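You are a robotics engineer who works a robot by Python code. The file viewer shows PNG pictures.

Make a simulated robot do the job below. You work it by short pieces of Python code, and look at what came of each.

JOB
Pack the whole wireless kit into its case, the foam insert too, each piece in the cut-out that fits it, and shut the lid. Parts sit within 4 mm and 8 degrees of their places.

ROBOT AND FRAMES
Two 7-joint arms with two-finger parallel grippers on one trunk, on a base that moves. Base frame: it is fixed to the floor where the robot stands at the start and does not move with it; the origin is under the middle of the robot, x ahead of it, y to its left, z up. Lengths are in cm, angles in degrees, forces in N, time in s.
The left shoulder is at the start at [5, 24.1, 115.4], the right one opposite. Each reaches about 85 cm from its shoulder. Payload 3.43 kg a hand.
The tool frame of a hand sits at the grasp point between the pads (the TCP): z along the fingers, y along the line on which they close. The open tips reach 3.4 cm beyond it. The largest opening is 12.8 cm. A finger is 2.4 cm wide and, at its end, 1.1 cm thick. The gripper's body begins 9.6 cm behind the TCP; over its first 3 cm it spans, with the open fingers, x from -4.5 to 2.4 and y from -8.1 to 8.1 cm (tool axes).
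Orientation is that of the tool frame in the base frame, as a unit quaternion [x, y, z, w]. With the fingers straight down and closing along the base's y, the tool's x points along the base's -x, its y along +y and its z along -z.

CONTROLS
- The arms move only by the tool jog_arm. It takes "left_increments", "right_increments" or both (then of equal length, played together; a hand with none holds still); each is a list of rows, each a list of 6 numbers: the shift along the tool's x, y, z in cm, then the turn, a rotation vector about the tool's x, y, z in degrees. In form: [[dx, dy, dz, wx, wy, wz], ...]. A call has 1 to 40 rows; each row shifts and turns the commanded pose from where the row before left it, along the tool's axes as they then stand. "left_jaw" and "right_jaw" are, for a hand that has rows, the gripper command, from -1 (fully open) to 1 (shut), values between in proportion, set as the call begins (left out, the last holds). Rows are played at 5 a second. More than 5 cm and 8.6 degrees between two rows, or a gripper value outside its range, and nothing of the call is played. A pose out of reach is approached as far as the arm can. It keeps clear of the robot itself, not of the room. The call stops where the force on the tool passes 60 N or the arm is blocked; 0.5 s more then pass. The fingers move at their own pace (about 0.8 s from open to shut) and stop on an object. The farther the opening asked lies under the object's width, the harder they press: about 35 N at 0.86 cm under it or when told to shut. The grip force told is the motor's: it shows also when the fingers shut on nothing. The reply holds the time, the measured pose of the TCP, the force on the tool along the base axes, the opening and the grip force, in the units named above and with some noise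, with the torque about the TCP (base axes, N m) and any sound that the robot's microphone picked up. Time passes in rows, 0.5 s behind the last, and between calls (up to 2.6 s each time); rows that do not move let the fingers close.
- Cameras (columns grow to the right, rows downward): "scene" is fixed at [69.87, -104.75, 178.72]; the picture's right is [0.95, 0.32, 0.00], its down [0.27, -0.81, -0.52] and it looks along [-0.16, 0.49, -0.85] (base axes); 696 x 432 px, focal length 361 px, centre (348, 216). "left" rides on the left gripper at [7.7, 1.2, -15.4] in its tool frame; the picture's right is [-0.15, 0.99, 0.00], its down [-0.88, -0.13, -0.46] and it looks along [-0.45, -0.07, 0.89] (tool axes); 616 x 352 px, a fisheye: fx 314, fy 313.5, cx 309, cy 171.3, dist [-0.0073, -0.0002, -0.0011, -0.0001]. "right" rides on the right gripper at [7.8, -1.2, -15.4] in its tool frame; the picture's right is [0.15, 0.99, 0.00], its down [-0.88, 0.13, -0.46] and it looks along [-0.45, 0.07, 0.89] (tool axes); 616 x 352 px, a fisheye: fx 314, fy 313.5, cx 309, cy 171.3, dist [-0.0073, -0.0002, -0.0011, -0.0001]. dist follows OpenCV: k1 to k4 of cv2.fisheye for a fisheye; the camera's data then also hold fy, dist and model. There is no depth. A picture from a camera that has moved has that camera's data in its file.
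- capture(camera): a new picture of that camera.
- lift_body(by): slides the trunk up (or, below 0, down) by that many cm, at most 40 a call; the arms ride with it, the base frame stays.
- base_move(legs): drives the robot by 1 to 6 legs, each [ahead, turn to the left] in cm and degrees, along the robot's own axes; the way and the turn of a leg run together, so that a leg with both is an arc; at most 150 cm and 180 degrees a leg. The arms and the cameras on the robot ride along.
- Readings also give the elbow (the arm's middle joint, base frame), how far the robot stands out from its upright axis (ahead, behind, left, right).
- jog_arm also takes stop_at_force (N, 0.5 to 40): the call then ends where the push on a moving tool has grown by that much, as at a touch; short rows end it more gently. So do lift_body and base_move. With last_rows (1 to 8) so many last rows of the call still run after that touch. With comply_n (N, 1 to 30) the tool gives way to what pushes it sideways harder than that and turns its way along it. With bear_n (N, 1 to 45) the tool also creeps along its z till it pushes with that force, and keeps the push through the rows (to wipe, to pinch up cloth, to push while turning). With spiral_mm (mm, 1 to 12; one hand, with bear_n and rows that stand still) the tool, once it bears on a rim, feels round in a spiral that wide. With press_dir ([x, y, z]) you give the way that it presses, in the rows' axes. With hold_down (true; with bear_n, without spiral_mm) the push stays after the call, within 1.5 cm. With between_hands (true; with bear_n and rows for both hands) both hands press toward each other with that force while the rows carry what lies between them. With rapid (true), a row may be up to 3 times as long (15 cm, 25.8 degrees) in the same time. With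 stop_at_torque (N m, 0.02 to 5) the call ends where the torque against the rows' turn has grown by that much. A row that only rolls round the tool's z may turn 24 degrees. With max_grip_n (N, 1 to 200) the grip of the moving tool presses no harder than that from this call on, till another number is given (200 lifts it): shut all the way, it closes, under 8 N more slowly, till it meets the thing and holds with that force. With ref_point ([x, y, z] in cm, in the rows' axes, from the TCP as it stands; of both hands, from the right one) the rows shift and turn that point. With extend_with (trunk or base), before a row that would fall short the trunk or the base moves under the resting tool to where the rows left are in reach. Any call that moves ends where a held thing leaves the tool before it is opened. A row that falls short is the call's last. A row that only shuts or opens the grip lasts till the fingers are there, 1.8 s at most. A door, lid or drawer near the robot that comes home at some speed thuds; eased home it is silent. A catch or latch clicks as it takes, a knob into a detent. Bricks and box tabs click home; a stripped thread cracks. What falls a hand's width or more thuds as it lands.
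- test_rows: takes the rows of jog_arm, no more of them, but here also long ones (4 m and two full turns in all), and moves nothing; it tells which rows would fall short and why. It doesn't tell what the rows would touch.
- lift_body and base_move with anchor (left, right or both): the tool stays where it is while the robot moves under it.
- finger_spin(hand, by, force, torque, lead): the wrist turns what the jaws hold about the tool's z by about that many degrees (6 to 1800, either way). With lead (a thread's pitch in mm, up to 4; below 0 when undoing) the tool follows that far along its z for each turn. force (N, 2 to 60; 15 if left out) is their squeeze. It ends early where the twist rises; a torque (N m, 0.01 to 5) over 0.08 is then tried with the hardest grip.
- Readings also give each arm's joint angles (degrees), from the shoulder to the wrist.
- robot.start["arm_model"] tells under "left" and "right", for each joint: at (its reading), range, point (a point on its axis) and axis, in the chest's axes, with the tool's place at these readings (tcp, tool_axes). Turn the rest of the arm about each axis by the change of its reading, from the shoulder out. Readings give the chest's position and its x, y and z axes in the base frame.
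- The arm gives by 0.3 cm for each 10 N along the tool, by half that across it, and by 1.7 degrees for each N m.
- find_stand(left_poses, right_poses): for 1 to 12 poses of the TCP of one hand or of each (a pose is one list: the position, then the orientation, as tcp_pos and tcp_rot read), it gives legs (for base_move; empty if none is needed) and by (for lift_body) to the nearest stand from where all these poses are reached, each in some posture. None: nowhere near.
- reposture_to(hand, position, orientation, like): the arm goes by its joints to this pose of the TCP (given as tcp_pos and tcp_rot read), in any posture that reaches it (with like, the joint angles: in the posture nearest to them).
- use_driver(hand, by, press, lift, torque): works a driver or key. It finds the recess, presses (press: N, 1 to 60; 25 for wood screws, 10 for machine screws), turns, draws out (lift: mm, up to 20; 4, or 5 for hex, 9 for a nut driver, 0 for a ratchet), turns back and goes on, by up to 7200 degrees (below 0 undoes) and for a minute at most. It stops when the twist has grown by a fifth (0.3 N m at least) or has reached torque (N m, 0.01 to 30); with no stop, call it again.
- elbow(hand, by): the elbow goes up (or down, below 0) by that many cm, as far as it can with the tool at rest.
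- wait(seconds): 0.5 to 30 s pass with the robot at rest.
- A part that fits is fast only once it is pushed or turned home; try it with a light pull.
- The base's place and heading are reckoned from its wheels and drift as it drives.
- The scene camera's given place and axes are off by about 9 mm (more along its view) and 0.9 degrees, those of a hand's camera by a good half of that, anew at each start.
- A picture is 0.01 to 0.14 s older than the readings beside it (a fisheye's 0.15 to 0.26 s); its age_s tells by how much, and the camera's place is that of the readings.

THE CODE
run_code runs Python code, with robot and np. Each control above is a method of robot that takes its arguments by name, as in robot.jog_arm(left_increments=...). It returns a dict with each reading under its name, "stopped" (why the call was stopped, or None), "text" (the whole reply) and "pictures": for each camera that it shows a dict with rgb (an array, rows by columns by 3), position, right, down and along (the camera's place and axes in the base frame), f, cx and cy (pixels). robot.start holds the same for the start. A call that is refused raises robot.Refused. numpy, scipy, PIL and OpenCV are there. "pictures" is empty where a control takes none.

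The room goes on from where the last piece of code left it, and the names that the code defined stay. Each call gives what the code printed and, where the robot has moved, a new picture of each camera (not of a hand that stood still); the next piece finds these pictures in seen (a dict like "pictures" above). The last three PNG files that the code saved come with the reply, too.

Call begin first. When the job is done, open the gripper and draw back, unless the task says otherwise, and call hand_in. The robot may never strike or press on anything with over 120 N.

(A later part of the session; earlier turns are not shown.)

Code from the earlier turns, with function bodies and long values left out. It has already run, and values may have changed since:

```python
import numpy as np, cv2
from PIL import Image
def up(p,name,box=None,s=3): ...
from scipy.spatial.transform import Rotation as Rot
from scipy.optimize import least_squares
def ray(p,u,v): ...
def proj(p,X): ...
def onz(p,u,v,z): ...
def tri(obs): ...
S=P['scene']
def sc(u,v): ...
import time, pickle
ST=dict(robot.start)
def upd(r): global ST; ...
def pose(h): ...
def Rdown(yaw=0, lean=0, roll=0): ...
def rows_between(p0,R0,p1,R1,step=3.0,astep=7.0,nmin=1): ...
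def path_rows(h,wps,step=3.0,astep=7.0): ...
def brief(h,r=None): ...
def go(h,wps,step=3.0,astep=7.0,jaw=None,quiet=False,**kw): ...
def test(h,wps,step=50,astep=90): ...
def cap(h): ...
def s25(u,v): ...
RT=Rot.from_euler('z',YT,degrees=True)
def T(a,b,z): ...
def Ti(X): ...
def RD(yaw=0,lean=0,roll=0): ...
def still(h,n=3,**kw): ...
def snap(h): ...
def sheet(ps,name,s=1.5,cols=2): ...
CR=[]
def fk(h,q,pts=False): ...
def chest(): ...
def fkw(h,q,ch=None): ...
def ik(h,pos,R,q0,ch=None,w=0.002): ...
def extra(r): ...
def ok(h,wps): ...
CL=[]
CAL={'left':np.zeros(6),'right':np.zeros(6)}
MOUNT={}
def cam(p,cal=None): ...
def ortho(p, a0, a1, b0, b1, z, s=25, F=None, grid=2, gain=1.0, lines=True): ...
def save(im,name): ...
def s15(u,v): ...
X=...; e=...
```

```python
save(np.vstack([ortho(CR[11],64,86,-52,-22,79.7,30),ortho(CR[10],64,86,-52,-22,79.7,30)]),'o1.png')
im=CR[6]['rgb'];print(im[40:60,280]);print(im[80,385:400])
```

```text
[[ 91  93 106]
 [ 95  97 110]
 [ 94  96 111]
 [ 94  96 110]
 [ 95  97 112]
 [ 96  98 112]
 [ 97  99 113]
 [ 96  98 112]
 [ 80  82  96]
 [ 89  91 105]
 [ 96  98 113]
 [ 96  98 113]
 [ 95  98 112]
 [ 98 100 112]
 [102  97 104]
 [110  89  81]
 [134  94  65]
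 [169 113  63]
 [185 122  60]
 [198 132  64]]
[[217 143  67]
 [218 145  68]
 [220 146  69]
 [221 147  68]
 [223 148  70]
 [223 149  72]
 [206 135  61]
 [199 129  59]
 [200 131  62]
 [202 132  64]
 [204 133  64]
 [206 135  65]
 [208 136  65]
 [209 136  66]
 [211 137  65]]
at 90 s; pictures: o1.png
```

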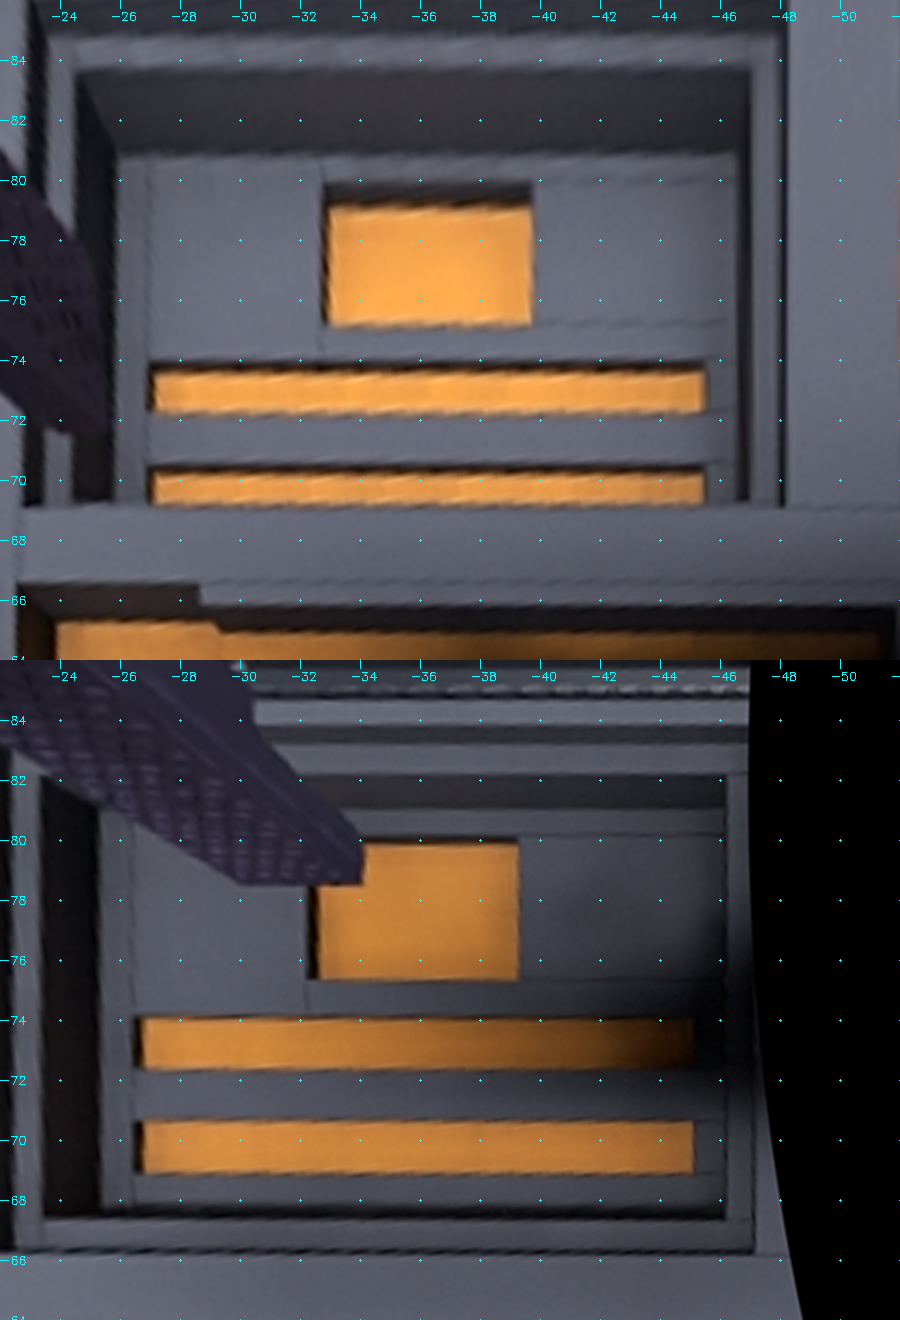

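```python
from scipy.ndimage import map_coordinates, gaussian_filter
MASK={}
for h,polys in dict(right=[[(188,118),(210,118),(210,160),(142,258),(72,235),(118,178),(155,143)],[(403,148),(420,146),(462,185),(527,285),(445,290),(399,185)],[(0,300),(40,268),(70,228),(150,255),(300,278),(450,286),(540,278),(556,335),(556,352),(0,352)]],
   left=[[(190,150),(208,148),(216,180),(162,290),(88,278),(125,225),(157,185)],[(406,122),(425,122),(465,148),(535,238),(470,262),(406,155)],[(55,352),(58,325),(75,277),(300,283),(470,257),(530,235),(560,235),(568,300),(600,352)]]).items():
    m=np.zeros((352,616),np.uint8)
    for pl in polys: cv2.fillPoly(m,[np.array(pl,np.int32)],1)
    m=cv2.dilate(m,np.ones((9,9),np.uint8));m[:4]=1;m[-4:]=1;m[:,:12]=1;m[:,-12:]=1;MASK[h]=m
def chans(p):
    if 'ch' not in p:
        im=p['rgb'].astype(float);Y=im@[.3,.59,.11]
        p['ch']={'o':gaussian_filter(im[...,0]-im[...,2],.5),'y':gaussian_filter(Y,.5),'r':gaussian_filter(im[...,0],.5)}
    return p['ch']
# model: pockets (a0,a1,b0,b1,ztop key,zfloor)
G0=dict(zt=83.9,zl=79.7,zs=82.6,
 ad_a0=60.4,ad_a1=64.7,ad_b0=-60.4,ad_b1=-54.2,ad_z=82.2,
 mb_a0=59.8,mb_a1=63.9,mb_b0=-50.6,mb_b1=-30.1,mb_z=81.6,
 mh_a0=59.1,mh_a1=64.5,mh_b0=-30.1,mh_b1=-24.7,mh_z=81.0,
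 p1_a0=71.1,p1_a1=81,p1_b0=-53.9,p1_b1=-50.9,p1_z=80,
 p2_a0=71.1,p2_a1=81,p2_b0=-60.4,p2_b1=-57.3,p2_z=80,
 s1_a0=68.8,s1_a1=70.6,s1_b0=-45.3,s1_b1=-26.8,s1_z=79.3,
 s2_a0=72.3,s2_a1=74.1,s2_b0=-45.3,s2_b1=-26.8,s2_z=79.3,
 bx_a0=75.2,bx_a1=80,bx_b0=-39.5,bx_b1=-32.5,bx_z=78.9,
 ru_a0=66.8,ru_a1=81.9,ru_b0=-47.5,ru_b1=-25.0,
 rl_a0=67.8,rl_a1=80.9,rl_b0=-46.4,rl_b1=-25.9)
C0=np.array([70.5,-43.3])
def c2w(X,cp):
    # case coordinates -> base; cp = (da,db,dyaw,dz)
    X=np.array(X,float);c,s=np.cos(np.radians(cp[2])),np.sin(np.radians(cp[2]))
    d=X[...,:2]-C0;Y=X.copy();Y[...,0]=C0[0]+cp[0]+c*d[...,0]-s*d[...,1];Y[...,1]=C0[1]+cp[1]+s*d[...,0]+c*d[...,1];Y[...,2]+=cp[3]
    return Y@RT.as_matrix().T
def w2c(X,cp):
    Y=np.array(X,float)@RT.as_matrix();c,s=np.cos(np.radians(cp[2])),np.sin(np.radians(cp[2]))
    d=Y[...,:2]-C0-np.array(cp[:2]);Z=Y.copy();Z[...,0]=C0[0]+c*d[...,0]+s*d[...,1];Z[...,1]=C0[1]-s*d[...,0]+c*d[...,1];Z[...,2]-=cp[3];return Z
POCK={'ad':('zt','ad_z'),'mb':('zt','mb_z'),'mh':('zt','mh_z'),'p1':('zt','p1_z'),'p2':('zt','p2_z'),'s1':('zl','s1_z'),'s2':('zl','s2_z'),'bx':('zl','bx_z'),'ru':('zt','zs'),'rl':('zs','zl')}
def inside(G,k,X,mg=0): return (X[:,0]>G[k+'_a0']+mg)&(X[:,0]<G[k+'_a1']-mg)&(X[:,1]>G[k+'_b0']+mg)&(X[:,1]<G[k+'_b1']-mg)
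def atz(o,X,z): return o+(X-o)*((z-o[2])/(X[:,2]-o[2]))[:,None]
def measure(p,q,G,cp,W=4,pock=None,mask=None):
    o=w2c(q['position'],cp);out=[];ch=chans(p);mk=MASK[p['hand']] if mask is None else mask
    for k in pock or POCK:
        zt,zf=POCK[k]
        for sd in('a0','a1','b0','b1'):
            if (k,sd) in(('mb','b1'),('mh','b0')):continue
            ax=0 if sd[0]=='a' else 1;ot='b' if ax==0 else 'a';sg=1 if sd[1]=='0' else -1
            lo,hi=G[f'{k}_{ot}0']+.4,G[f'{k}_{ot}1']-.4;n=int(np.clip((hi-lo)/.7,2,14))
            ts=np.linspace(lo,hi,n);wall=(o[ax]-G[f'{k}_{sd}'])*sg>0
            def pts(z):
                X=np.zeros((n,3));X[:,ax]=G[f'{k}_{sd}'];X[:,1-ax]=ts;X[:,2]=G[z];return X
            wpx=np.abs(atz(o,pts(zf),G[zt])[:,ax]-G[f'{k}_{sd}']).mean()/np.linalg.norm(pts(zt).mean(0)-o)*300
            E=[]
            if k[0]=='r':
                if wall and wpx>3: E=[(zt,'y',-1),(zf,'y',1)]
            elif wall: E=[(zf,'o',1)]+([(zt,'y',-1)] if wpx>3 else [])
            else: E=[(zt,'o',1)]
            for z,c,sgn in E:
                X=pts(z);v=np.ones(n,bool)
                if z==zf: v&=inside(G,k,atz(o,X,G[zt]),0.0)
                elif c=='o' : Xf=atz(o,X,G[zf]);v&=inside(G,k,Xf,-.01)
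                if zt in('zl','zs'): v&=inside(G,'ru',atz(o,X,G['zt']),.3)
                if zt=='zl': v&=inside(G,'rl',atz(o,X,G['zs']),.3)
                uv=proj(q,c2w(X,cp));d=np.zeros(3);d[1-ax]=.1;tv=proj(q,c2w(X+d,cp))-uv;tv/=np.linalg.norm(tv,axis=1)[:,None]
                d=np.zeros(3);d[ax]=.1*sg;nv=np.stack([-tv[:,1],tv[:,0]],1);nv*=np.sign(np.sum(nv*(proj(q,c2w(X+d,cp))-uv),1))[:,None]
                for i in range(n):
                    u,w=uv[i]
                    if not(v[i] and 0<=u<615 and 0<=w<351) or mk[int(w),int(u)]:continue
                    ss=np.arange(-W-1,W+1.01,.25);pr=0
                    for tt in(-2,-1,0,1,2):
                        xy=uv[i]+ss[:,None]*nv[i]+tt*tv[i];pr=pr+map_coordinates(ch[c],[xy[:,1],xy[:,0]],order=1,mode='nearest')/5
                    g=(pr[8:]-pr[:-8])*sgn/2;j=int(np.argmax(g))
                    if j in(0,len(g)-1) or g[j]<(8 if c=='o' else 5):continue
                    jj=np.arange(max(0,j-6),min(len(g),j+7));ww=np.clip(g[jj]-.5*g[j],0,None);s0=(ss[4:-4][jj]*ww).sum()/ww.sum()
                    out.append((f'{k}_{sd}',z,ax,ts[i],uv[i]+s0*nv[i],nv[i],c))
    return out
def pack(ms,keys):
    return dict(i=np.array([keys.index(m[0]) for m in ms]),z=np.array([keys.index(m[1]) for m in ms]),ax=np.array([m[2] for m in ms]),t=np.array([m[3] for m in ms]),uv=np.array([m[4] for m in ms]),n=np.array([m[5] for m in ms]))
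def resid(M,q,g,cp):
    X=np.stack([np.where(M['ax']==0,g[M['i']],M['t']),np.where(M['ax']==1,g[M['i']],M['t']),g[M['z']]],1)
    return np.sum((proj(q,c2w(X,cp))-M['uv'])*M['n'],1)
def camd(p,cal,d,mode):
    if mode=='tcp': q=cam(p,cal)
    else:
        q=dict(p);Rc=(Rot.from_matrix(np.array([p['right'],p['down'],p['along']]).T)*Rot.from_rotvec(np.radians(cal[3:6]))).as_matrix()
        q['position']=np.array(p['position'])+p['R'].apply(cal[:3]);q['right'],q['down'],q['along']=Rc.T
    q['position']=q['position']+d[:3];Rr=Rot.from_rotvec(np.radians(d[3:]))
    for k in('right','down','along'):q[k]=Rr.apply(q[k])
    return q
KEYS=list(G0);ALL=CR+CL
def bundle(mode,x0=None,Ws=(7,4,3),sp=.1,sr=.15):
    ng=len(KEYS);x=np.r_[[G0[k] for k in KEYS],0,np.zeros(12),np.zeros(6*len(ALL))] if x0 is None else x0.copy()
    def un(x): return x[:ng],(0,0,x[ng],0),{'left':x[ng+1:ng+7],'right':x[ng+7:ng+13]},x[ng+13:].reshape(-1,6)
    for W in Ws:
        g,cp,cal,D=un(x);G=dict(zip(KEYS,g))
        Ms=[pack(measure(p,camd(p,cal[p['hand']],D[i],mode),G,cp,W),KEYS) for i,p in enumerate(ALL)]
        def f(x):
            g,cp,cal,D=un(x)
            return np.concatenate([resid(Ms[i],camd(p,cal[p['hand']],D[i],mode),g,cp)*.4 for i,p in enumerate(ALL)]+[(D/([sp]*3+[sr]*3)).ravel(),(g-[G0[k] for k in KEYS])*.1,x[ng+1:ng+13]*.5])
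        s=least_squares(f,x,loss='soft_l1',f_scale=.3 ,max_nfev=12);x=s.x
        n=sum(len(M['t']) for M in Ms);print(W,n,'med res px',np.median(np.abs(s.fun[:n]))/.4,'cost',s.cost)
    return x,un(x)
t0=time.time()
x1,(g,cp,cal,D)=bundle('tcp');print(time.time()-t0)
print(cp,cal,'\n',D.std(0));print({k:round(v,2) for k,v in zip(KEYS,g)})
```

```text
7 5394 med res px 0.08182525267015048 cost 69.43530231305135
4 5359 med res px 0.06870050141128141 cost 13.71629810537664
3 5359 med res px 0.06689703408019859 cost 13.707243455760896
31.70051407814026
(0, 0, np.float64(0.17870340446763994), 0) {'left': array([ 0.12,  0.26,  0.51, -0.1 , -0.07, -0.63]), 'right': array([ 0.24, -0.07,  0.42, -0.46,  0.53, -0.03])} 
 [0.04 0.03 0.07 0.03 0.06 0.06]
{'zt': np.float64(83.91), 'zl': np.float64(79.94), 'zs': np.float64(82.71), 'ad_a0': np.float64(60.22), 'ad_a1': np.float64(64.55), 'ad_b0': np.float64(-59.61), 'ad_b1': np.float64(-53.5), 'ad_z': np.float64(82.64), 'mb_a0': np.float64(59.57), 'mb_a1': np.float64(63.59), 'mb_b0': np.float64(-50.2), 'mb_b1': np.float64(-30.1), 'mb_z': np.float64(82.32), 'mh_a0': np.float64(58.93), 'mh_a1': np.float64(64.23), 'mh_b0': np.float64(-30.1), 'mh_b1': np.float64(-24.78), 'mh_z': np.float64(81.64), 'p1_a0': np.float64(70.57), 'p1_a1': np.float64(80.27), 'p1_b0': np.float64(-53.31), 'p1_b1': np.float64(-50.39), 'p1_z': np.float64(80.11), 'p2_a0': np.float64(70.56), 'p2_a1': np.float64(80.28), 'p2_b0': np.float64(-59.52), 'p2_b1': np.float64(-56.61), 'p2_z': np.float64(80.11), 's1_a0': np.float64(68.64), 's1_a1': np.float64(70.36), 's1_b0': np.float64(-45.19), 's1_b1': np.float64(-26.78), 's1_z': np.float64(79.43), 's2_a0': np.float64(72.05), 's2_a1': np.float64(73.78), 's2_b0': np.float64(-45.2), 's2_b1': np.float64(-26.77), 's2_z': np.float64(79.43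), 'bx_a0': np.float64(74.96), 'bx_a1': np.float64(79.7), 'bx_b0': np.float64(-39.47), 'bx_b1': np.float64(-32.5), 'bx_z': np.float64(79.02), 'ru_a0': np.float64(66.8), 'ru_a1': np.float64(81.44), 'ru_b0': np.float64(-47.03), 'ru_b1': np.float64(-24.93), 'rl_a0': np.float64(67.8), 'rl_a1': np.float64(80.53), 'rl_b0': np.float64(-46.23), 'rl_b1': np.float64(-25.73)}
at 90 s; pictures: none, as the robot has not moved
```

```python
print(D)
x2,(g2,cp2,cal2,D2)=bundle('pic',x1,Ws=(4,3))
print(cp2,cal2,'\n',D2.std(0));print(g2-g)
CAL=cal;G={k:float(v) for k,v in zip(KEYS,g)};CP=np.array(cp,float)
for k in POCK: print(k,'size %.2f x %.2f  centre %.2f %.2f depth %.2f'%(G[k+'_a1']-G[k+'_a0'],G[k+'_b1']-G[k+'_b0'],(G[k+'_a1']+G[k+'_a0'])/2,(G[k+'_b1']+G[k+'_b0'])/2,G[POCK[k][0]]-G[POCK[k][1]]))
```

```text
[[ 0.01  0.03 -0.06  0.03  0.02  0.02]
 [ 0.01 -0.01  0.05  0.   -0.03 -0.03]
 [ 0.    0.01  0.07  0.04 -0.03 -0.01]
 [-0.02 -0.02 -0.03 -0.03  0.03 -0.11]
 [ 0.05 -0.02  0.   -0.01 -0.05 -0.01]
 [ 0.02 -0.01 -0.04 -0.03 -0.01  0.21]
 [-0.02  0.06 -0.16  0.03  0.05  0.05]
 [ 0.03 -0.01  0.04 -0.02 -0.13 -0.01]
 [-0.04 -0.04 -0.15 -0.02  0.13  0.02]
 [-0.12  0.03 -0.    0.02  0.04 -0.  ]
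 [-0.01 -0.01  0.05 -0.01  0.02 -0.01]
 [-0.01 -0.02  0.09 -0.06 -0.01 -0.01]
 [-0.05  0.    0.07 -0.02  0.02 -0.  ]
 [ 0.01  0.02 -0.01  0.   -0.11  0.01]
 [-0.02 -0.07 -0.05 -0.    0.04 -0.03]
 [ 0.06  0.    0.01  0.   -0.07 -0.  ]
 [ 0.02  0.05 -0.01  0.08 -0.02 -0.01]
 [ 0.06  0.01  0.09  0.02 -0.05 -0.01]
 [-0.01 -0.02 -0.03 -0.03  0.13  0.03]
 [-0.01  0.03 -0.01  0.05  0.02  0.01]]
4 5345 med res px 0.07469583693905502 cost 13.612615338505256
3 5373 med res px 0.06836600649201907 cost 13.410662475645623
(0, 0, np.float64(0.4120103408508597), 0) {'left': array([ 0.07,  0.19,  0.71, -0.12,  0.06, -0.82]), 'right': array([ 0.16, -0.14,  0.65, -0.48,  0.61, -0.26])} 
 [0.03 0.04 0.06 0.05 0.04 0.03]
[-0.16 -0.15 -0.15  0.11  0.1   0.01  0.   -0.16  0.11  0.1  -0.    0.   -0.15  0.1   0.1   0.   -0.04 -0.15  0.09  0.08  0.   -0.   -0.15  0.09
  0.08  0.01  0.01 -0.14  0.09  0.09 -0.02 -0.04 -0.15  0.09  0.09 -0.01 -0.04 -0.15  0.09  0.08 -0.02 -0.04 -0.14  0.    0.08 -0.01 -0.04  0.
  0.08 -0.01 -0.05]
ad size 4.33 x 6.12  centre 62.38 -56.55 depth 1.27
mb size 4.02 x 20.10  centre 61.58 -40.15 depth 1.59
mh size 5.30 x 5.32  centre 61.58 -27.44 depth 2.27
p1 size 9.71 x 2.92  centre 75.42 -51.85 depth 3.80
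p2 size 9.72 x 2.92  centre 75.42 -58.06 depth 3.81
s1 size 1.73 x 18.42  centre 69.50 -35.98 depth 0.51
s2 size 1.72 x 18.43  centre 72.91 -35.99 depth 0.51
bx size 4.73 x 6.97  centre 77.33 -35.98 depth 0.92
ru size 14.64 x 22.10  centre 74.12 -35.98 depth 1.20
rl size 12.73 x 20.50  centre 74.17 -35.98 depth 2.77
at 90 s; pictures: none, as the robot has not moved
```

```python
PB=[]
for pos,R in [(T(62,-73,92),RD(0,0)),(T(63,-72,90),RD(50,0)),(T(62,-75,90),RD(-40,0))]:
    if ok('right',(pos,R)):
        go('right',(pos,R));PB.append(snap('right'))
BH=[]
for wps in [[(T(66,-78,104),RD(0,0)),(T(84,-82,104),RD(45,15))]]:
    if ok('right',wps):
        go('right',wps);BH.append(snap('right'))
sheet(PB+BH,'o1.png')
```

```text
right t 91.6 p [ 37.01 -88.55  91.79] zax [ 0. -0. -1.] yaw -17.6 F [-0.7, 0.1, 0.3] open 12.78 grip 0.0 stop None
   err [-0.17 -0.28 -0.21] 0.2 deg
right t 94.6 p [ 38.65 -87.54  90.39] zax [-0.01  0.   -1.  ] yaw 32.9 F [0.0, 0.7, 0.2] open 12.78 grip 0.0 stop None
   err [0.22 0.07 0.39] 0.5 deg
right t 98.6 p [ 36.45 -90.12  89.82] zax [-0.  0. -1.] yaw -57.9 F [-0.2, -0.1, 0.2] open 12.78 grip 0.0 stop None
   err [-0.13  0.05 -0.18] 0.4 deg
right t 102.8 p [  55.45 -103.54  103.96] zax [ 0.23  0.12 -0.97] yaw 27.7 F [0.1, -0.9, -0.4] open 12.78 grip 0.0 stop None
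   err [-0.   -0.08 -0.04] 0.2 deg
at 104 s; pictures: scene, right, o1.png
```

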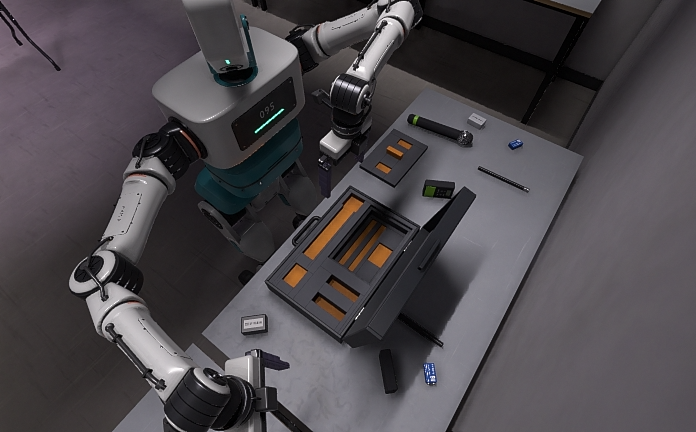

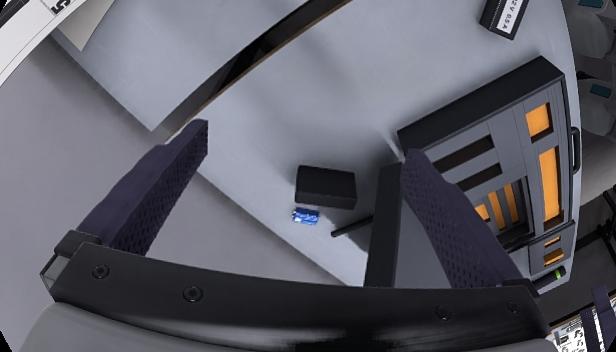

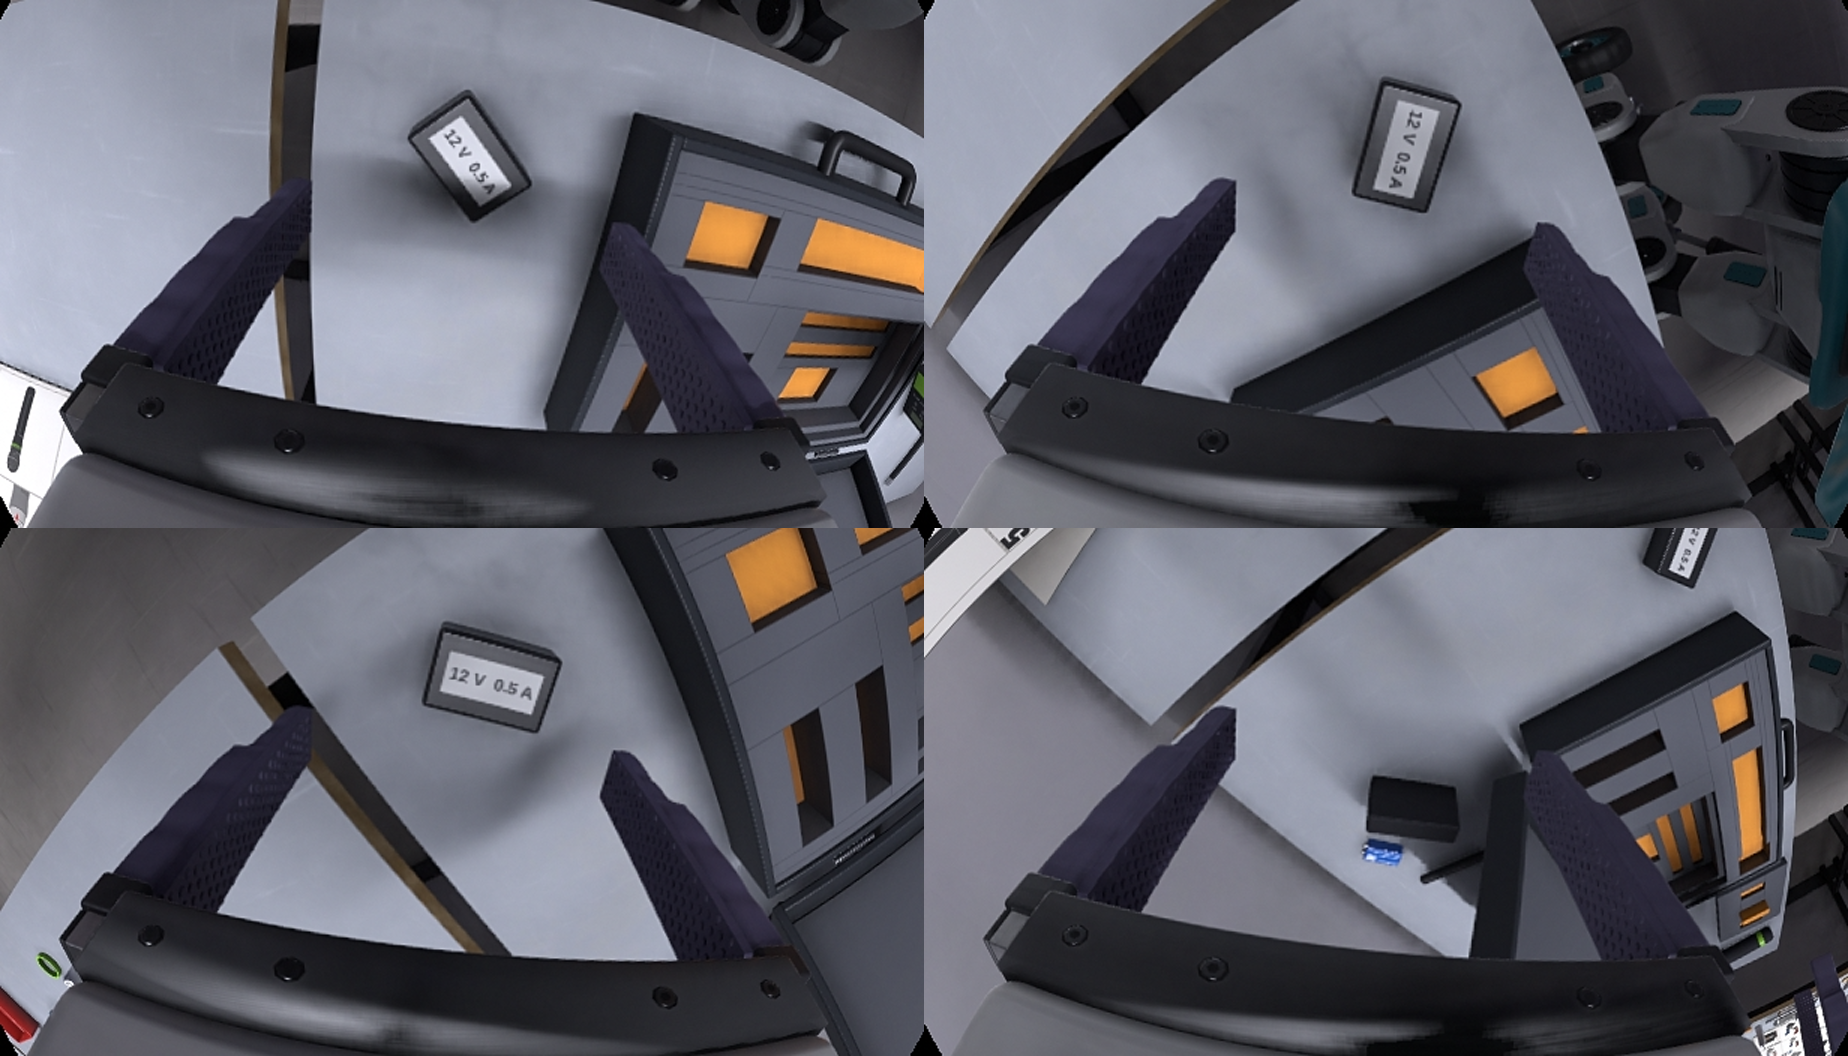

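```python
def cubo(b):
    a,bb,yaw,Lh,W,H,z0=b;c,s=np.cos(np.radians(yaw)),np.sin(np.radians(yaw))
    V=np.array([[i*Lh/2,j*W/2,k*H] for i in(-1,1) for j in(-1,1) for k in(0,1)])
    return np.stack([a+c*V[:,0]-s*V[:,1],bb+s*V[:,0]+c*V[:,1],z0+V[:,2]],1)@RT.as_matrix().T
EDG=[(i,j) for i in range(8) for j in range(i+1,8) if bin(i^j).count('1')==1]
def sil_edges(q,V):
    cen=V.mean(0);vis={}
    for bit in(1,2,4):
        for val in(0,bit):
            fc=V[[i for i in range(8) if i&bit==val]].mean(0);vis[bit,val]=(fc-cen)@(q['position']-fc)>0
    return [(i,j) for i,j in EDG if sum(vis[bit,i&bit] for bit in(1,2,4) if bit!=i^j)==1]
def edge_find(p,uv,nv,W,c,sgn,th=4,mk=None):
    u,w=uv;Hh,Ww=p['rgb'].shape[:2]
    if not(3<=u<Ww-3 and 3<=w<Hh-3):return None
    if mk is not None and mk[int(w),int(u)]:return None
    tv=np.array([-nv[1],nv[0]]);ss=np.arange(-W-1,W+1.01,.25);pr=0;ch=chans(p)[c]
    for tt in(-1,0,1):
        xy=uv+ss[:,None]*nv+tt*tv;pr=pr+map_coordinates(ch,[xy[:,1],xy[:,0]],order=1,mode='nearest')/3
    g=(pr[8:]-pr[:-8])/2;g=np.abs(g) if sgn==0 else g*sgn;j=int(np.argmax(g))
    if j in(0,len(g)-1) or g[j]<th:return None
    jj=np.arange(max(0,j-6),min(len(g),j+7));ww=np.clip(g[jj]-.5*g[j],0,None)
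    return uv+nv*(ss[4:-4][jj]*ww).sum()/ww.sum()
def fitbox(ps,b0,free=(0,1,2,3,4,5),c='y',sgn=1,Ws=(8,5,3,2),fn=cubo,usemask=True):
    b=np.array(b0,float);free=list(free)
    for W in Ws:
        obs=[]
        for p in ps:
            q=cam(p);V=fn(b);cu=proj(q,V.mean(0));O=[]
            for i,j in sil_edges(q,V):
                for t in np.linspace(.15,.85,8):
                    X=V[i]*(1-t)+V[j]*t;uv=proj(q,X);tv=proj(q,X+.01*(V[j]-V[i]))-uv;tv/=np.linalg.norm(tv);nv=np.array([-tv[1],tv[0]]);nv*=np.sign(nv@(uv-cu))
                    e=edge_find(p,uv,nv,W,c,sgn,mk=MASK.get(p['hand']) if usemask else None)
                    if e is not None:O.append((i,j,t,*e,*nv))
            if O:obs.append((q,np.array(O)))
        def f(x):
            bb=b.copy();bb[free]=x;V=fn(bb);r=[]
            for q,O in obs:
                X=V[O[:,0].astype(int)]*(1-O[:,2:3])+V[O[:,1].astype(int)]*O[:,2:3];r.append(np.sum((proj(q,X)-O[:,3:5])*O[:,5:7],1))
            return np.concatenate(r+[(x-np.array(b0)[free])*.05])
        s=least_squares(f,b[free],loss='soft_l1',f_scale=.5);b[free]=s.x
    print('box',b,'n',len(s.fun),'med',np.median(np.abs(s.fun)).round(2));return b
def crop_over(p,segs,cen,half=60,s=4,gain=1.3):
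    q=cam(p);cu=proj(q,cen);x0,y0=int(cu[0])-half,int(cu[1])-half
    im=cv2.warpAffine(p['rgb'],np.array([[s,0,-x0*s+(s-1)/2],[0,s,-y0*s+(s-1)/2]],float),(2*half*s,2*half*s),flags=cv2.INTER_CUBIC)
    im=np.ascontiguousarray((255*(im/255.)**(1/gain)).astype(np.uint8))
    for A,B in segs:
        uv=(proj(q,np.linspace(A,B,8))-[x0,y0])*s+(s-1)/2
        cv2.polylines(im,[np.round(uv*16).astype(np.int32)],False,(255,0,0),1,cv2.LINE_AA,4)
    return im
def showbox(ps,b,name,half=60,s=4,fn=cubo):
    V=fn(b);save(np.hstack([crop_over(p,[(V[i],V[j]) for i,j in EDG],V.mean(0),half,s) for p in ps]),name)
X,e=tri([(cam(PB[0]),*s15(635,113)),(cam(BH[0]),*s15(1737-924,612-528))]);print('case foot',Ti(X),e)
X,e=tri([(cam(PB[0]),*s15(544,412)),(cam(PB[1]),*s15(1235-924,388)),(cam(BH[0]),*s15(1521-924,724-528))]);print('case foot',Ti(X),e)
X,e=tri([(cam(PB[0]),*s15(470,157)),(cam(PB[1]),*s15(1408-924,150)),(cam(PB[2]),*s15(491,685-528))]);print('box top',Ti(X),e)
a=Ti(onz(cam(PB[0]),*s15(450,130),X[2]));b=Ti(onz(cam(PB[0]),*s15(490,187),X[2]));yw=np.degrees(np.arctan2(*(b-a)[1::-1]));print(yw)
bAD=fitbox(PB+BH,[*Ti(X)[:2],yw,5.6,3.8,X[2]-77.5,77.5],free=range(7))
showbox(PB,bAD,'o1.png')
```

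```text
case foot [ 56.98 -63.05  78.55] [[0.1, 0.1], [-0.0, -0.1]]
case foot [ 82.54 -63.02  78.54] [[-0.2, -0.1], [-0.0, -0.3], [0.1, 0.4]]
box top [ 61.11 -72.85  81.41] [[0.8, 3.0], [-0.0, -1.0], [-1.7, -2.0]]
42.53442739180236
box [ 61.3  -72.8   43.41   6.46   4.25   3.06  77.91] n 178 med 0.29
at 104 s; pictures: o1.png
```

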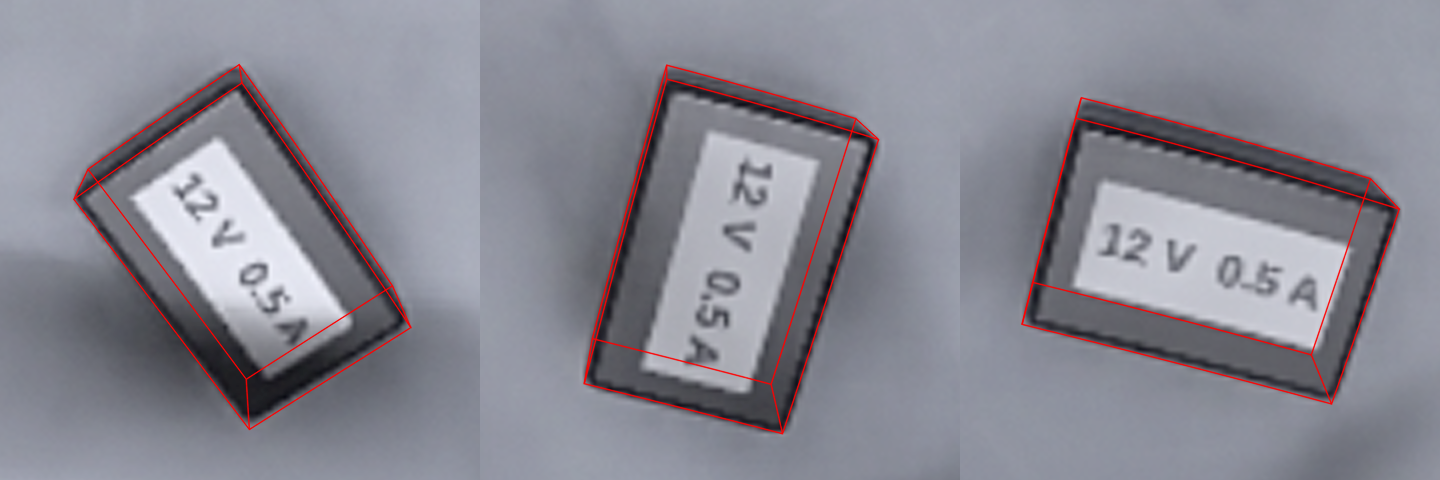

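```python
wps=[(T(86,-84,112),RD(60,25))]
if ok('right',wps):
    go('right',wps);BH.append(snap('right'))
wps=[(T(87,-78,112),RD(45,45))]
if ok('right',wps):
    go('right',wps);BH.append(snap('right'))
SC=cap('scene')
save(np.vstack([cv2.resize((255*(p['rgb']/255.)**(1/1.5)).astype(np.uint8),None,fx=2.5,fy=2.5,interpolation=cv2.INTER_CUBIC) for p in BH[1:]]),'o1.png')
print(ST['right_joint angles'])
```

```text
TEST: right hand would fall short: row 1 (row 1: the arm is stretched; short by 0.7 cm and 2.0 degrees; the last pose is in reach with the trunk moved by 5.0 cm; with extend_with the robot looks for a place from which the rows are in reach)
right t 105.4 p [  59.43 -100.61  112.07] zax [ 0.63  0.32 -0.71] yaw 27.3 F [0.6, 0.1, 1.0] open 12.78 grip 0.1 stop None
   err [-0.09 -0.06  0.07] 0.2 deg
[97.3, 61.9, -73.4, 61.7, 113.5, -79.5, -43.7]
at 106 s; pictures: scene, right, o1.png
```

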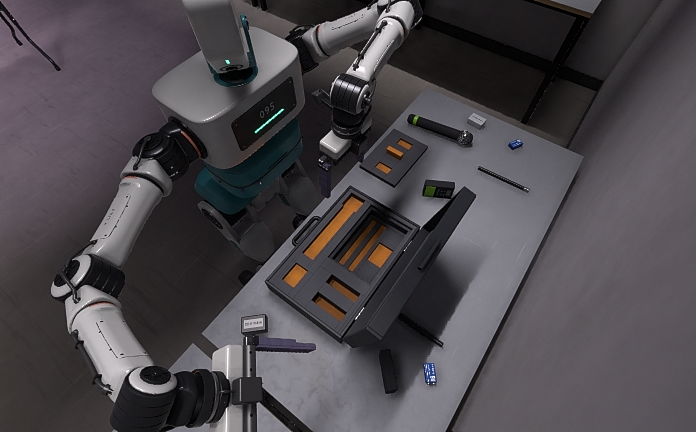

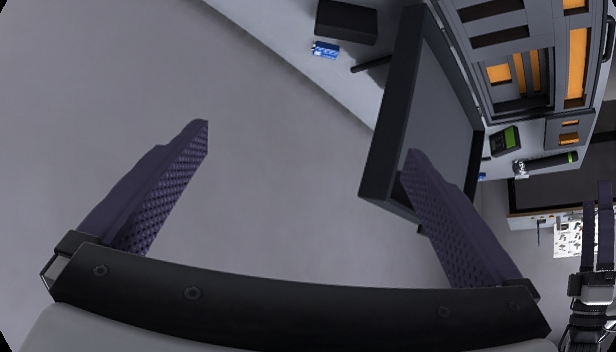

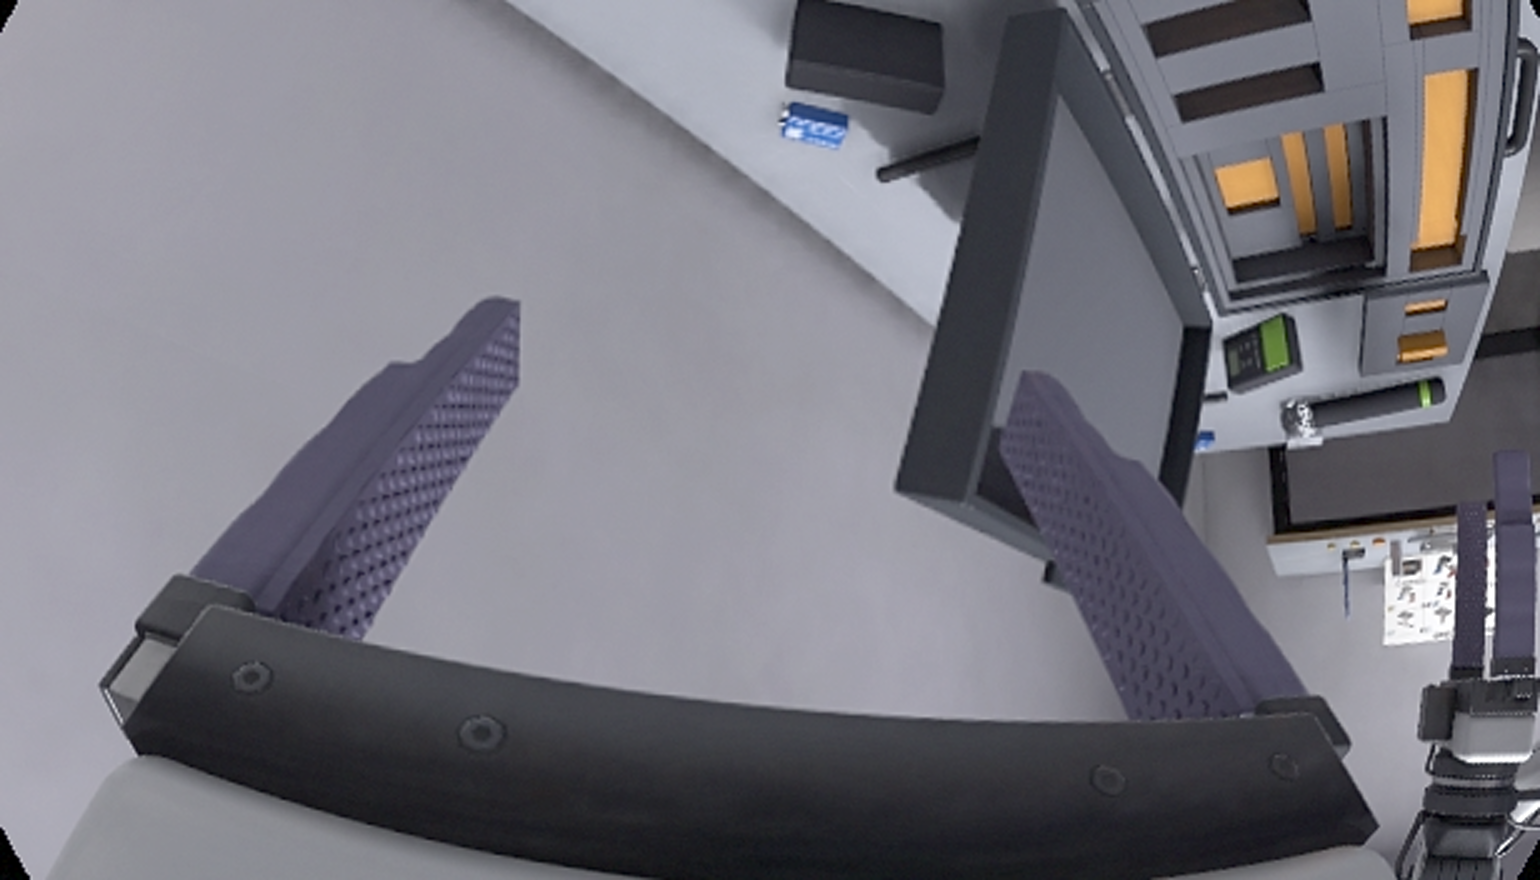

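```python
SCAL=np.zeros(6)
def scam(p,c):
    q=dict(p);Rc=(Rot.from_matrix(np.array([S['right'],S['down'],S['along']]).T)*Rot.from_rotvec(np.radians(c[3:6]))).as_matrix()
    q['position']=np.array(S['position'])+c[:3];q['right'],q['down'],q['along']=Rc.T;return q
S0=dict(S);S0['hand']='scene';Z=np.zeros(S['rgb'].shape[:2],np.uint8)
pairs=[(c2w([G['ad_a0'],G['ad_b0'],G['zt']],CP),sc(330,797)),(c2w([G['p2_a1'],G['p2_b0'],G['zt']],CP),sc(565,965)),(c2w([G['mh_a0'],G['mh_b1'],G['zt']],CP),sc(609,453)),(T(56.98,-63.05,78.4),sc(273,840)),(c2w([G['bx_a1'],G['bx_b0'],G['zl']],CP),sc(723,752))]
SCAL=least_squares(lambda c:np.r_[np.concatenate([proj(scam(S0,c),X)-uv for X,uv in pairs]),c/1.5],SCAL).x;print(SCAL)
gv=np.array([G[k] for k in KEYS])
for W in(3,2,2):
    M=pack(measure(S0,scam(S0,SCAL),G,CP,W,mask=Z),KEYS)
    s=least_squares(lambda c:np.r_[resid(M,scam(S0,c),gv,CP)*.5,c/2],SCAL,loss='soft_l1',f_scale=.3);SCAL=s.x;print(SCAL,len(M['t']),np.median(np.abs(s.fun))*2)
_cam=cam
def cam(p,cal=None): return scam(p,SCAL) if p['hand']=='scene' else _cam(p,cal)
Sq=cam(S0);B1=cam(BH[1]);B0=cam(BH[0])
for n,o in dict(lid_top_back=[(Sq,*sc(725,1035)),(B1,*s25(897,490))],lid_top_front=[(Sq,*sc(665,993)),(B1,*s25(966,502))],lid_bot_back=[(Sq,*sc(614,1072)),(B1,*s25(1010,16)),(B0,*s15(1497-924,779-528))],
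   ant_far=[(Sq,*sc(970,1060)),(B1,*s25(880,176)),(B0,*s15(1423-924,879-528))],bat=[(Sq,*sc(920,1172)),(B1,*s25(815,128))]).items():
    X,e=tri(o);print(n,Ti(X),e)
for n,uv in dict(ant2_vis=(800,942),t2=(1535,305),tb=(985,1405),t3=(8,1015),t1=(905,35),mic0=(835,155),mic1=(1085,240),wbox=(1105,160),bat1=(1262,258),ant1a=(1115,350),ant1b=(1315,440)).items(): print(n,Ti(onz(Sq,*sc(*uv),78.3 if n[0]=='t' else 79.5 if n[0] in'mwb' else 78.9)))
for n,uv in dict(p2a=(737,1080),p2b=(765,1245),p1a=(903,412),p1b=(1020,420)).items(): print(n,Ti(onz(Sq,*sc(*uv),84.5)))
print('lid left top',Ti(onz(Sq,*sc(1058,425),108.5)),Ti(onz(Sq,*sc(1103,463),108)))
```

```text
[-0.5   0.04 -1.01  0.38 -0.37  0.23]
[-0.61  0.9  -0.85 -0.15 -0.41 -0.01] 250 0.10596836176889932
[-0.63  0.89 -0.84 -0.16 -0.4  -0.02] 254 0.11155856740535651
[-0.63  0.89 -0.84 -0.16 -0.4  -0.02] 254 0.11190700309251439
lid_top_back [ 92.9  -62.62 108.99] [[0.0, 0.1], [0.2, 0.1]]
lid_top_front [ 89.61 -62.83 109.78] [[-0.1, -0.2], [-0.3, -0.1]]
lid_bot_back [ 86.65 -62.66  83.73] [[-0.5, -1.2], [-0.3, -0.4], [-1.8, 0.2]]
ant_far [104.79 -47.37  78.41] [[-0.2, -0.6], [0.0, -0.4], [-0.7, 0.3]]
bat [105.48 -55.46  79.  ] [[-0.1, -0.6], [-0.7, -0.2]]
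ant2_vis [ 91.71 -47.58  78.9 ]
t2 [114.43  39.57  78.3 ]
tb [115.07 -64.32  78.3 ]
t3 [ 51.12 -83.02  78.3 ]
t1 [51.06 38.04 78.3 ]
mic0 [54.7  17.97 79.5 ]
mic1 [78.74 21.99 79.5 ]
wbox [75.73 32.33 79.5 ]
bat1 [92.62 29.33 79.5 ]
ant1a [86.48 12.45 78.9 ]
ant1b [104.17  13.44  78.9 ]
p2a [ 93.41 -58.86  84.5 ]
p2b [ 99.77 -65.61  84.5 ]
p1a [76.17 -8.36 84.5 ]
p1b [84.09 -3.6  84.5 ]
lid left top [ 89.46 -21.79 108.5 ] [ 92.77 -22.32 108.  ]
at 106 s; pictures: none, as the robot has not moved
```

```python
def toolcam(p):
    q=dict(p);q['tcp']=np.zeros(3);q['R']=Rot.identity();return cam(q)
def onplane(q,u,v,ax,val):
    d=ray(q,u,v);o=q['position'];return o+d*(val-o[ax])/d[ax]
q=toolcam(BH[1])
print('pad corners',[onplane(q,*s25(*uv),1,y) for uv,y in(((520,301),-6.39),((519,384),-6.39),((1023,372),6.39),((1000,446),6.39),((362,637),-6.39),((1126,718),6.39))])
for uv in[(497,296),(480,302),(455,330),(420,362),(390,364),(360,395),(320,430),(260,500),(192,575)]: print(onplane(q,*s25(*uv),0,1.2))
for uv in[(1048,373),(1062,385),(1085,425),(1112,457),(1140,462),(1170,500),(1230,580),(1305,695)]: print(onplane(q,*s25(*uv),0,1.2))
qq=dict(BH[1]);qq['tcp']=np.zeros(3);qq['R']=Rot.identity()
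segs=[(np.array([x,y,3.4]),np.array([x,y,-4])) for x in(-1.2,1.2) for y in(-6.39,6.39)]+[(np.array([-1.2,y,3.4]),np.array([1.2,y,3.4])) for y in(-6.39,6.39)]+[(np.array([1.2,y*6.39,3.4]),np.array([1.2,y*7.49,3.4])) for y in(-1,1)]
a=np.hstack([crop_over(qq,segs,[0,y,0],70,5) for y in(-6.4,6.4)])
qq=dict(CL[7]);qq['tcp']=np.zeros(3);qq['R']=Rot.identity()
b=np.hstack([crop_over(qq,segs,[0,y,0],70,5) for y in(-6.4,6.4)])
save(np.vstack([a,b]),'o1.png')
```

```text
pad corners [array([ 1.23, -6.39,  3.12]), array([-1.08, -6.39,  3.19]), array([1.27, 6.39, 2.94]), array([-0.92,  6.39,  2.96]), array([-1.02, -6.39, -6.6 ]), array([-1.08,  6.39, -6.57])]
[ 1.2  -7.09  3.38]
[ 1.2  -7.35  2.82]
[ 1.2  -7.28  0.88]
[ 1.2  -7.37 -0.98]
[ 1.2  -7.94 -1.25]
[ 1.2  -7.92 -2.72]
[ 1.2  -8.02 -4.16]
[ 1.2  -7.93 -6.4 ]
[ 1.2  -7.98 -8.32]
[1.2  7.29 3.37]
[1.2  7.44 2.66]
[1.2  7.2  0.35]
[ 1.2   7.3  -1.13]
[ 1.2   8.01 -1.18]
[ 1.2   8.04 -2.73]
[ 1.2   8.08 -5.4 ]
[ 1.2   8.02 -8.35]
at 106 s; pictures: o1.png
```

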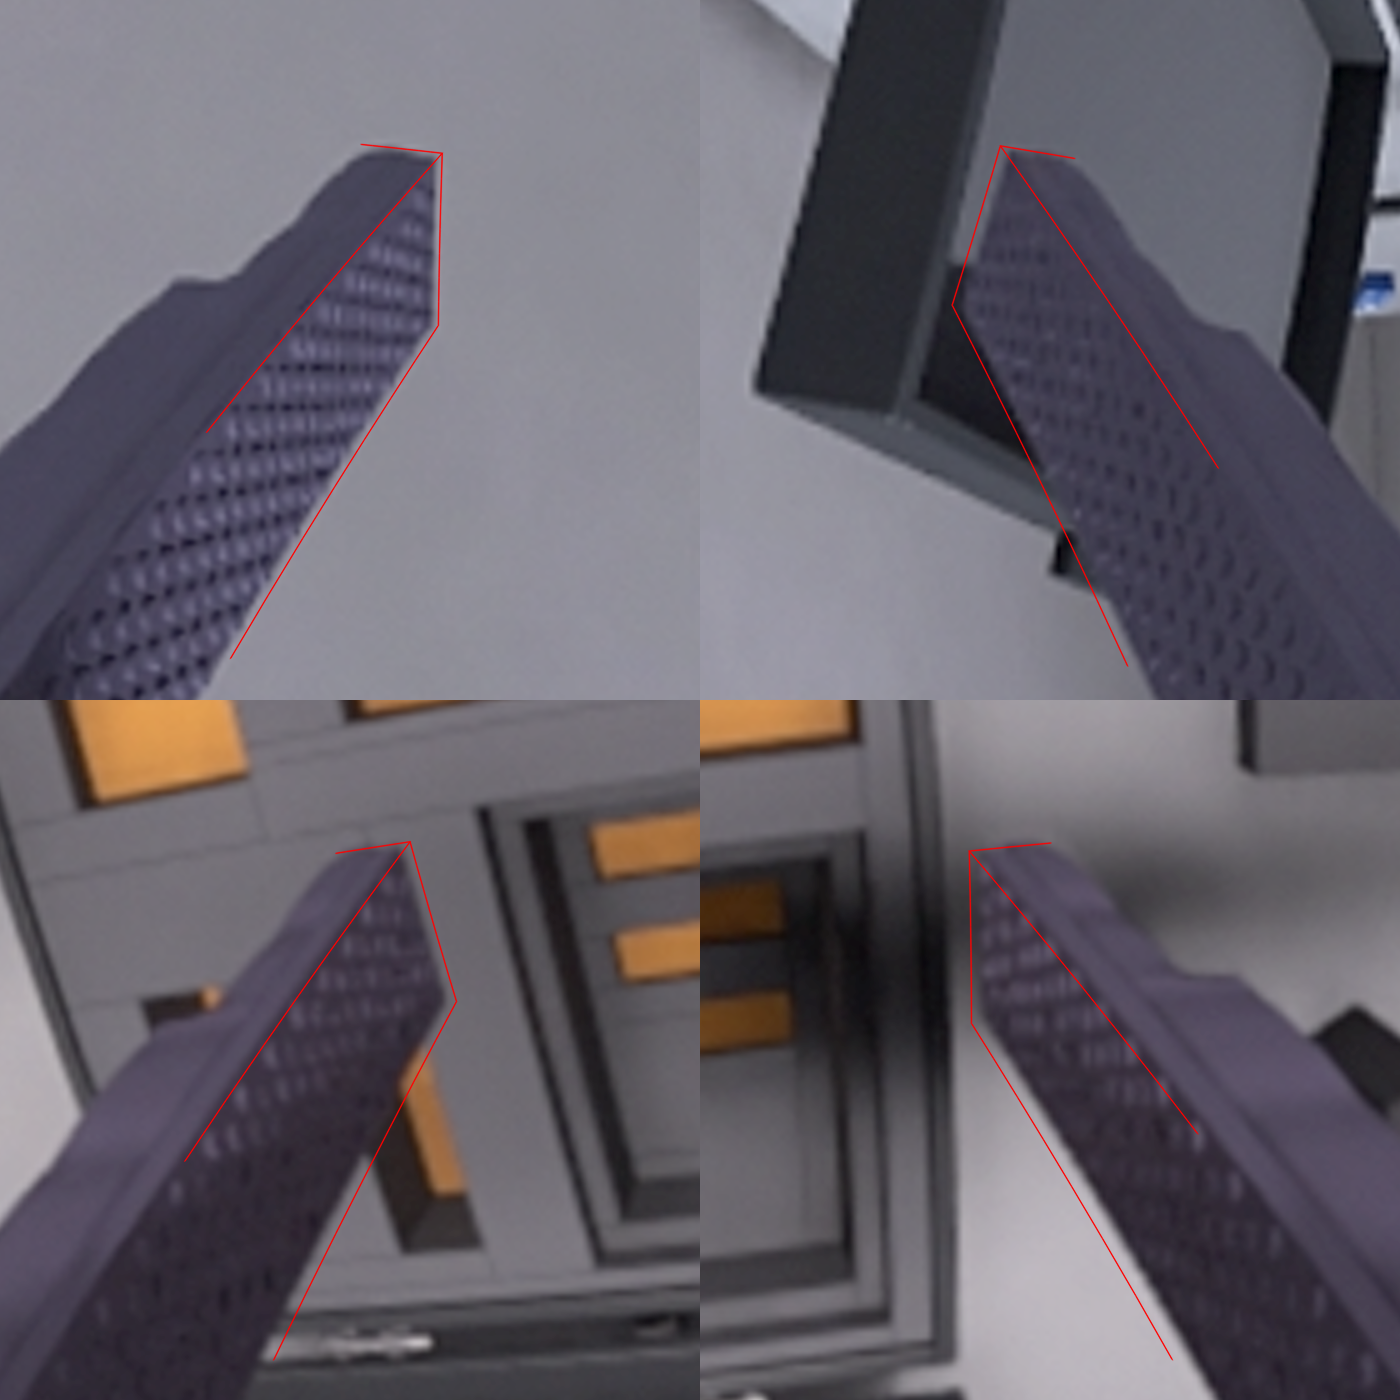

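```python
def J(w): return float(np.clip(1-2*w/12.8,-1,1))
def tip(h):
    p,R=pose(h);return p+R.apply([0,0,3.4])
def brief(h,r=None):
    p,R=pose(h);y=Ti(R.apply([0,1,0]))
    print(h,'t',ST['t'],'T',Ti(p),'zax',Ti(R.apply([0,0,1])),'yaw %.1f'%np.degrees(np.arctan2(-y[0],y[1])),'F',Ti(ST[h+'_wrist_force']).round(1),'open',ST[h+'_opening'],'grip',ST[h+'_grasp_force'],'stop',ST['stopped'])
def fine(h,pos,R,n=2,tol=.05,**kw):
    for i in range(n):
        p,Rm=pose(h)
        if np.linalg.norm(p-pos)<tol and np.degrees((Rm.inv()*R).magnitude())<.25:break
        r=go(h,(pos,R),quiet=True,**kw)
        if r['stopped']:break
    brief(h);print('   err',Ti(pose(h)[0]-pos),'%.2f deg'%np.degrees((pose(h)[1].inv()*R).magnitude()))
def down(h,d,f=3,step=.2,**kw):
    p,R=pose(h);return go(h,(p-[0,0,d],R),step=step,stop_at_force=f,**kw)
go('right',[(T(72,-78,104),RD(0,0)),(T(71,-74,84),RD(-46.6))],jaw=J(8.4))
fine('right',T(71,-74,82.8),RD(-46.6))
r=down('right',2,3,.1);print(r['text'])
upd(robot.wait(seconds=.5));brief('right');print(Ti(tip('right')))
```

```text
right t 110.0 T [ 71.11 -74.1   83.88] zax [-0.  0. -1.] yaw -46.7 F [ 0.  -1.  -0.1] open 8.47 grip 0.0 stop None
   err [ 0.08 -0.12 -0.12] 0.1 deg
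right t 111.1 T [ 70.89 -74.13  82.85] zax [-0. -0. -1.] yaw -46.1 F [ 0.5 -0.2  0. ] open 8.47 grip 0.1 stop None
   err [-0.11 -0.13  0.05] 0.52 deg
  > stopped in row 17 (right hand): the force on the tool changed by as much as was asked; the commanded pose now lies on the row's line, as far along as the tool got
right t 115.0 T [ 71.08 -74.12  81.44] zax [-0. -0. -1.] yaw -46.1 F [0.5 0.6 0. ] open 8.46 grip 0.0 stop stopped in row 17 (right hand): the force on the tool changed by as much as was asked; the commanded pose now lies on the row's line, as far along as the tool got
   err [ 0.18 -0.04  0.59] 0.0 deg
t: 115.0
left_tcp_pos: [49.85, -51.42, 107.91]
left_tcp_rot: [0.154, 0.987, 0.004, -0.042]
left_wrist_force: [0.0, 0.2, -0.7]
left_moment: [0.01, 0.02, -0.03]
left_opening: 12.82
left_grasp_force: 0.0
left_joint angles: [123.0, 17.8, -98.8, 100.1, 126.0, -87.3, 79.3]
left_elbow: [54.26, -21.88, 132.36]
right_tcp_pos: [45.5, -92.06, 81.44]
right_tcp_rot: [0.527, 0.85, -0.001, 0.0]
right_wrist_force: [0.7, 0.4, 0.0]
right_moment: [0.01, 0.01, 0.01]
right_opening: 8.46
right_grasp_force: 0.0
right_joint angles: [80.2, 65.8, -97.2, 97.7, 83.7, -74.6, 78.1]
right_elbow: [17.13, -97.1, 113.03]
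right joints allow a turn about the tool's z of: [90.0, -250.0]
trunk travel left (down, up): [-33.0, 7.1]
robot x, y, heading: [15.16, -42.34, -18.1]
stands out: [50.8, 28.0, 37.3, 57.9]
chest position: [15.1, -42.29, 115.9]
chest axes: [[0.9486, -0.3165, 0.0], [0.3165, 0.9486, -0.0001], [0.0, 0.0001, 1.0]]
stopped in row 17 (right hand): the force on the tool changed by as much as was asked; the commanded pose now lies on the row's line, as far along as the tool got
right t 115.6 T [ 71.09 -74.12  81.44] zax [-0. -0. -1.] yaw -46.1 F [-0.6  0.3  0.6] open 8.46 grip 0.0 stop None
[ 71.09 -74.13  78.04]
at 116 s; pictures: scene, right
```

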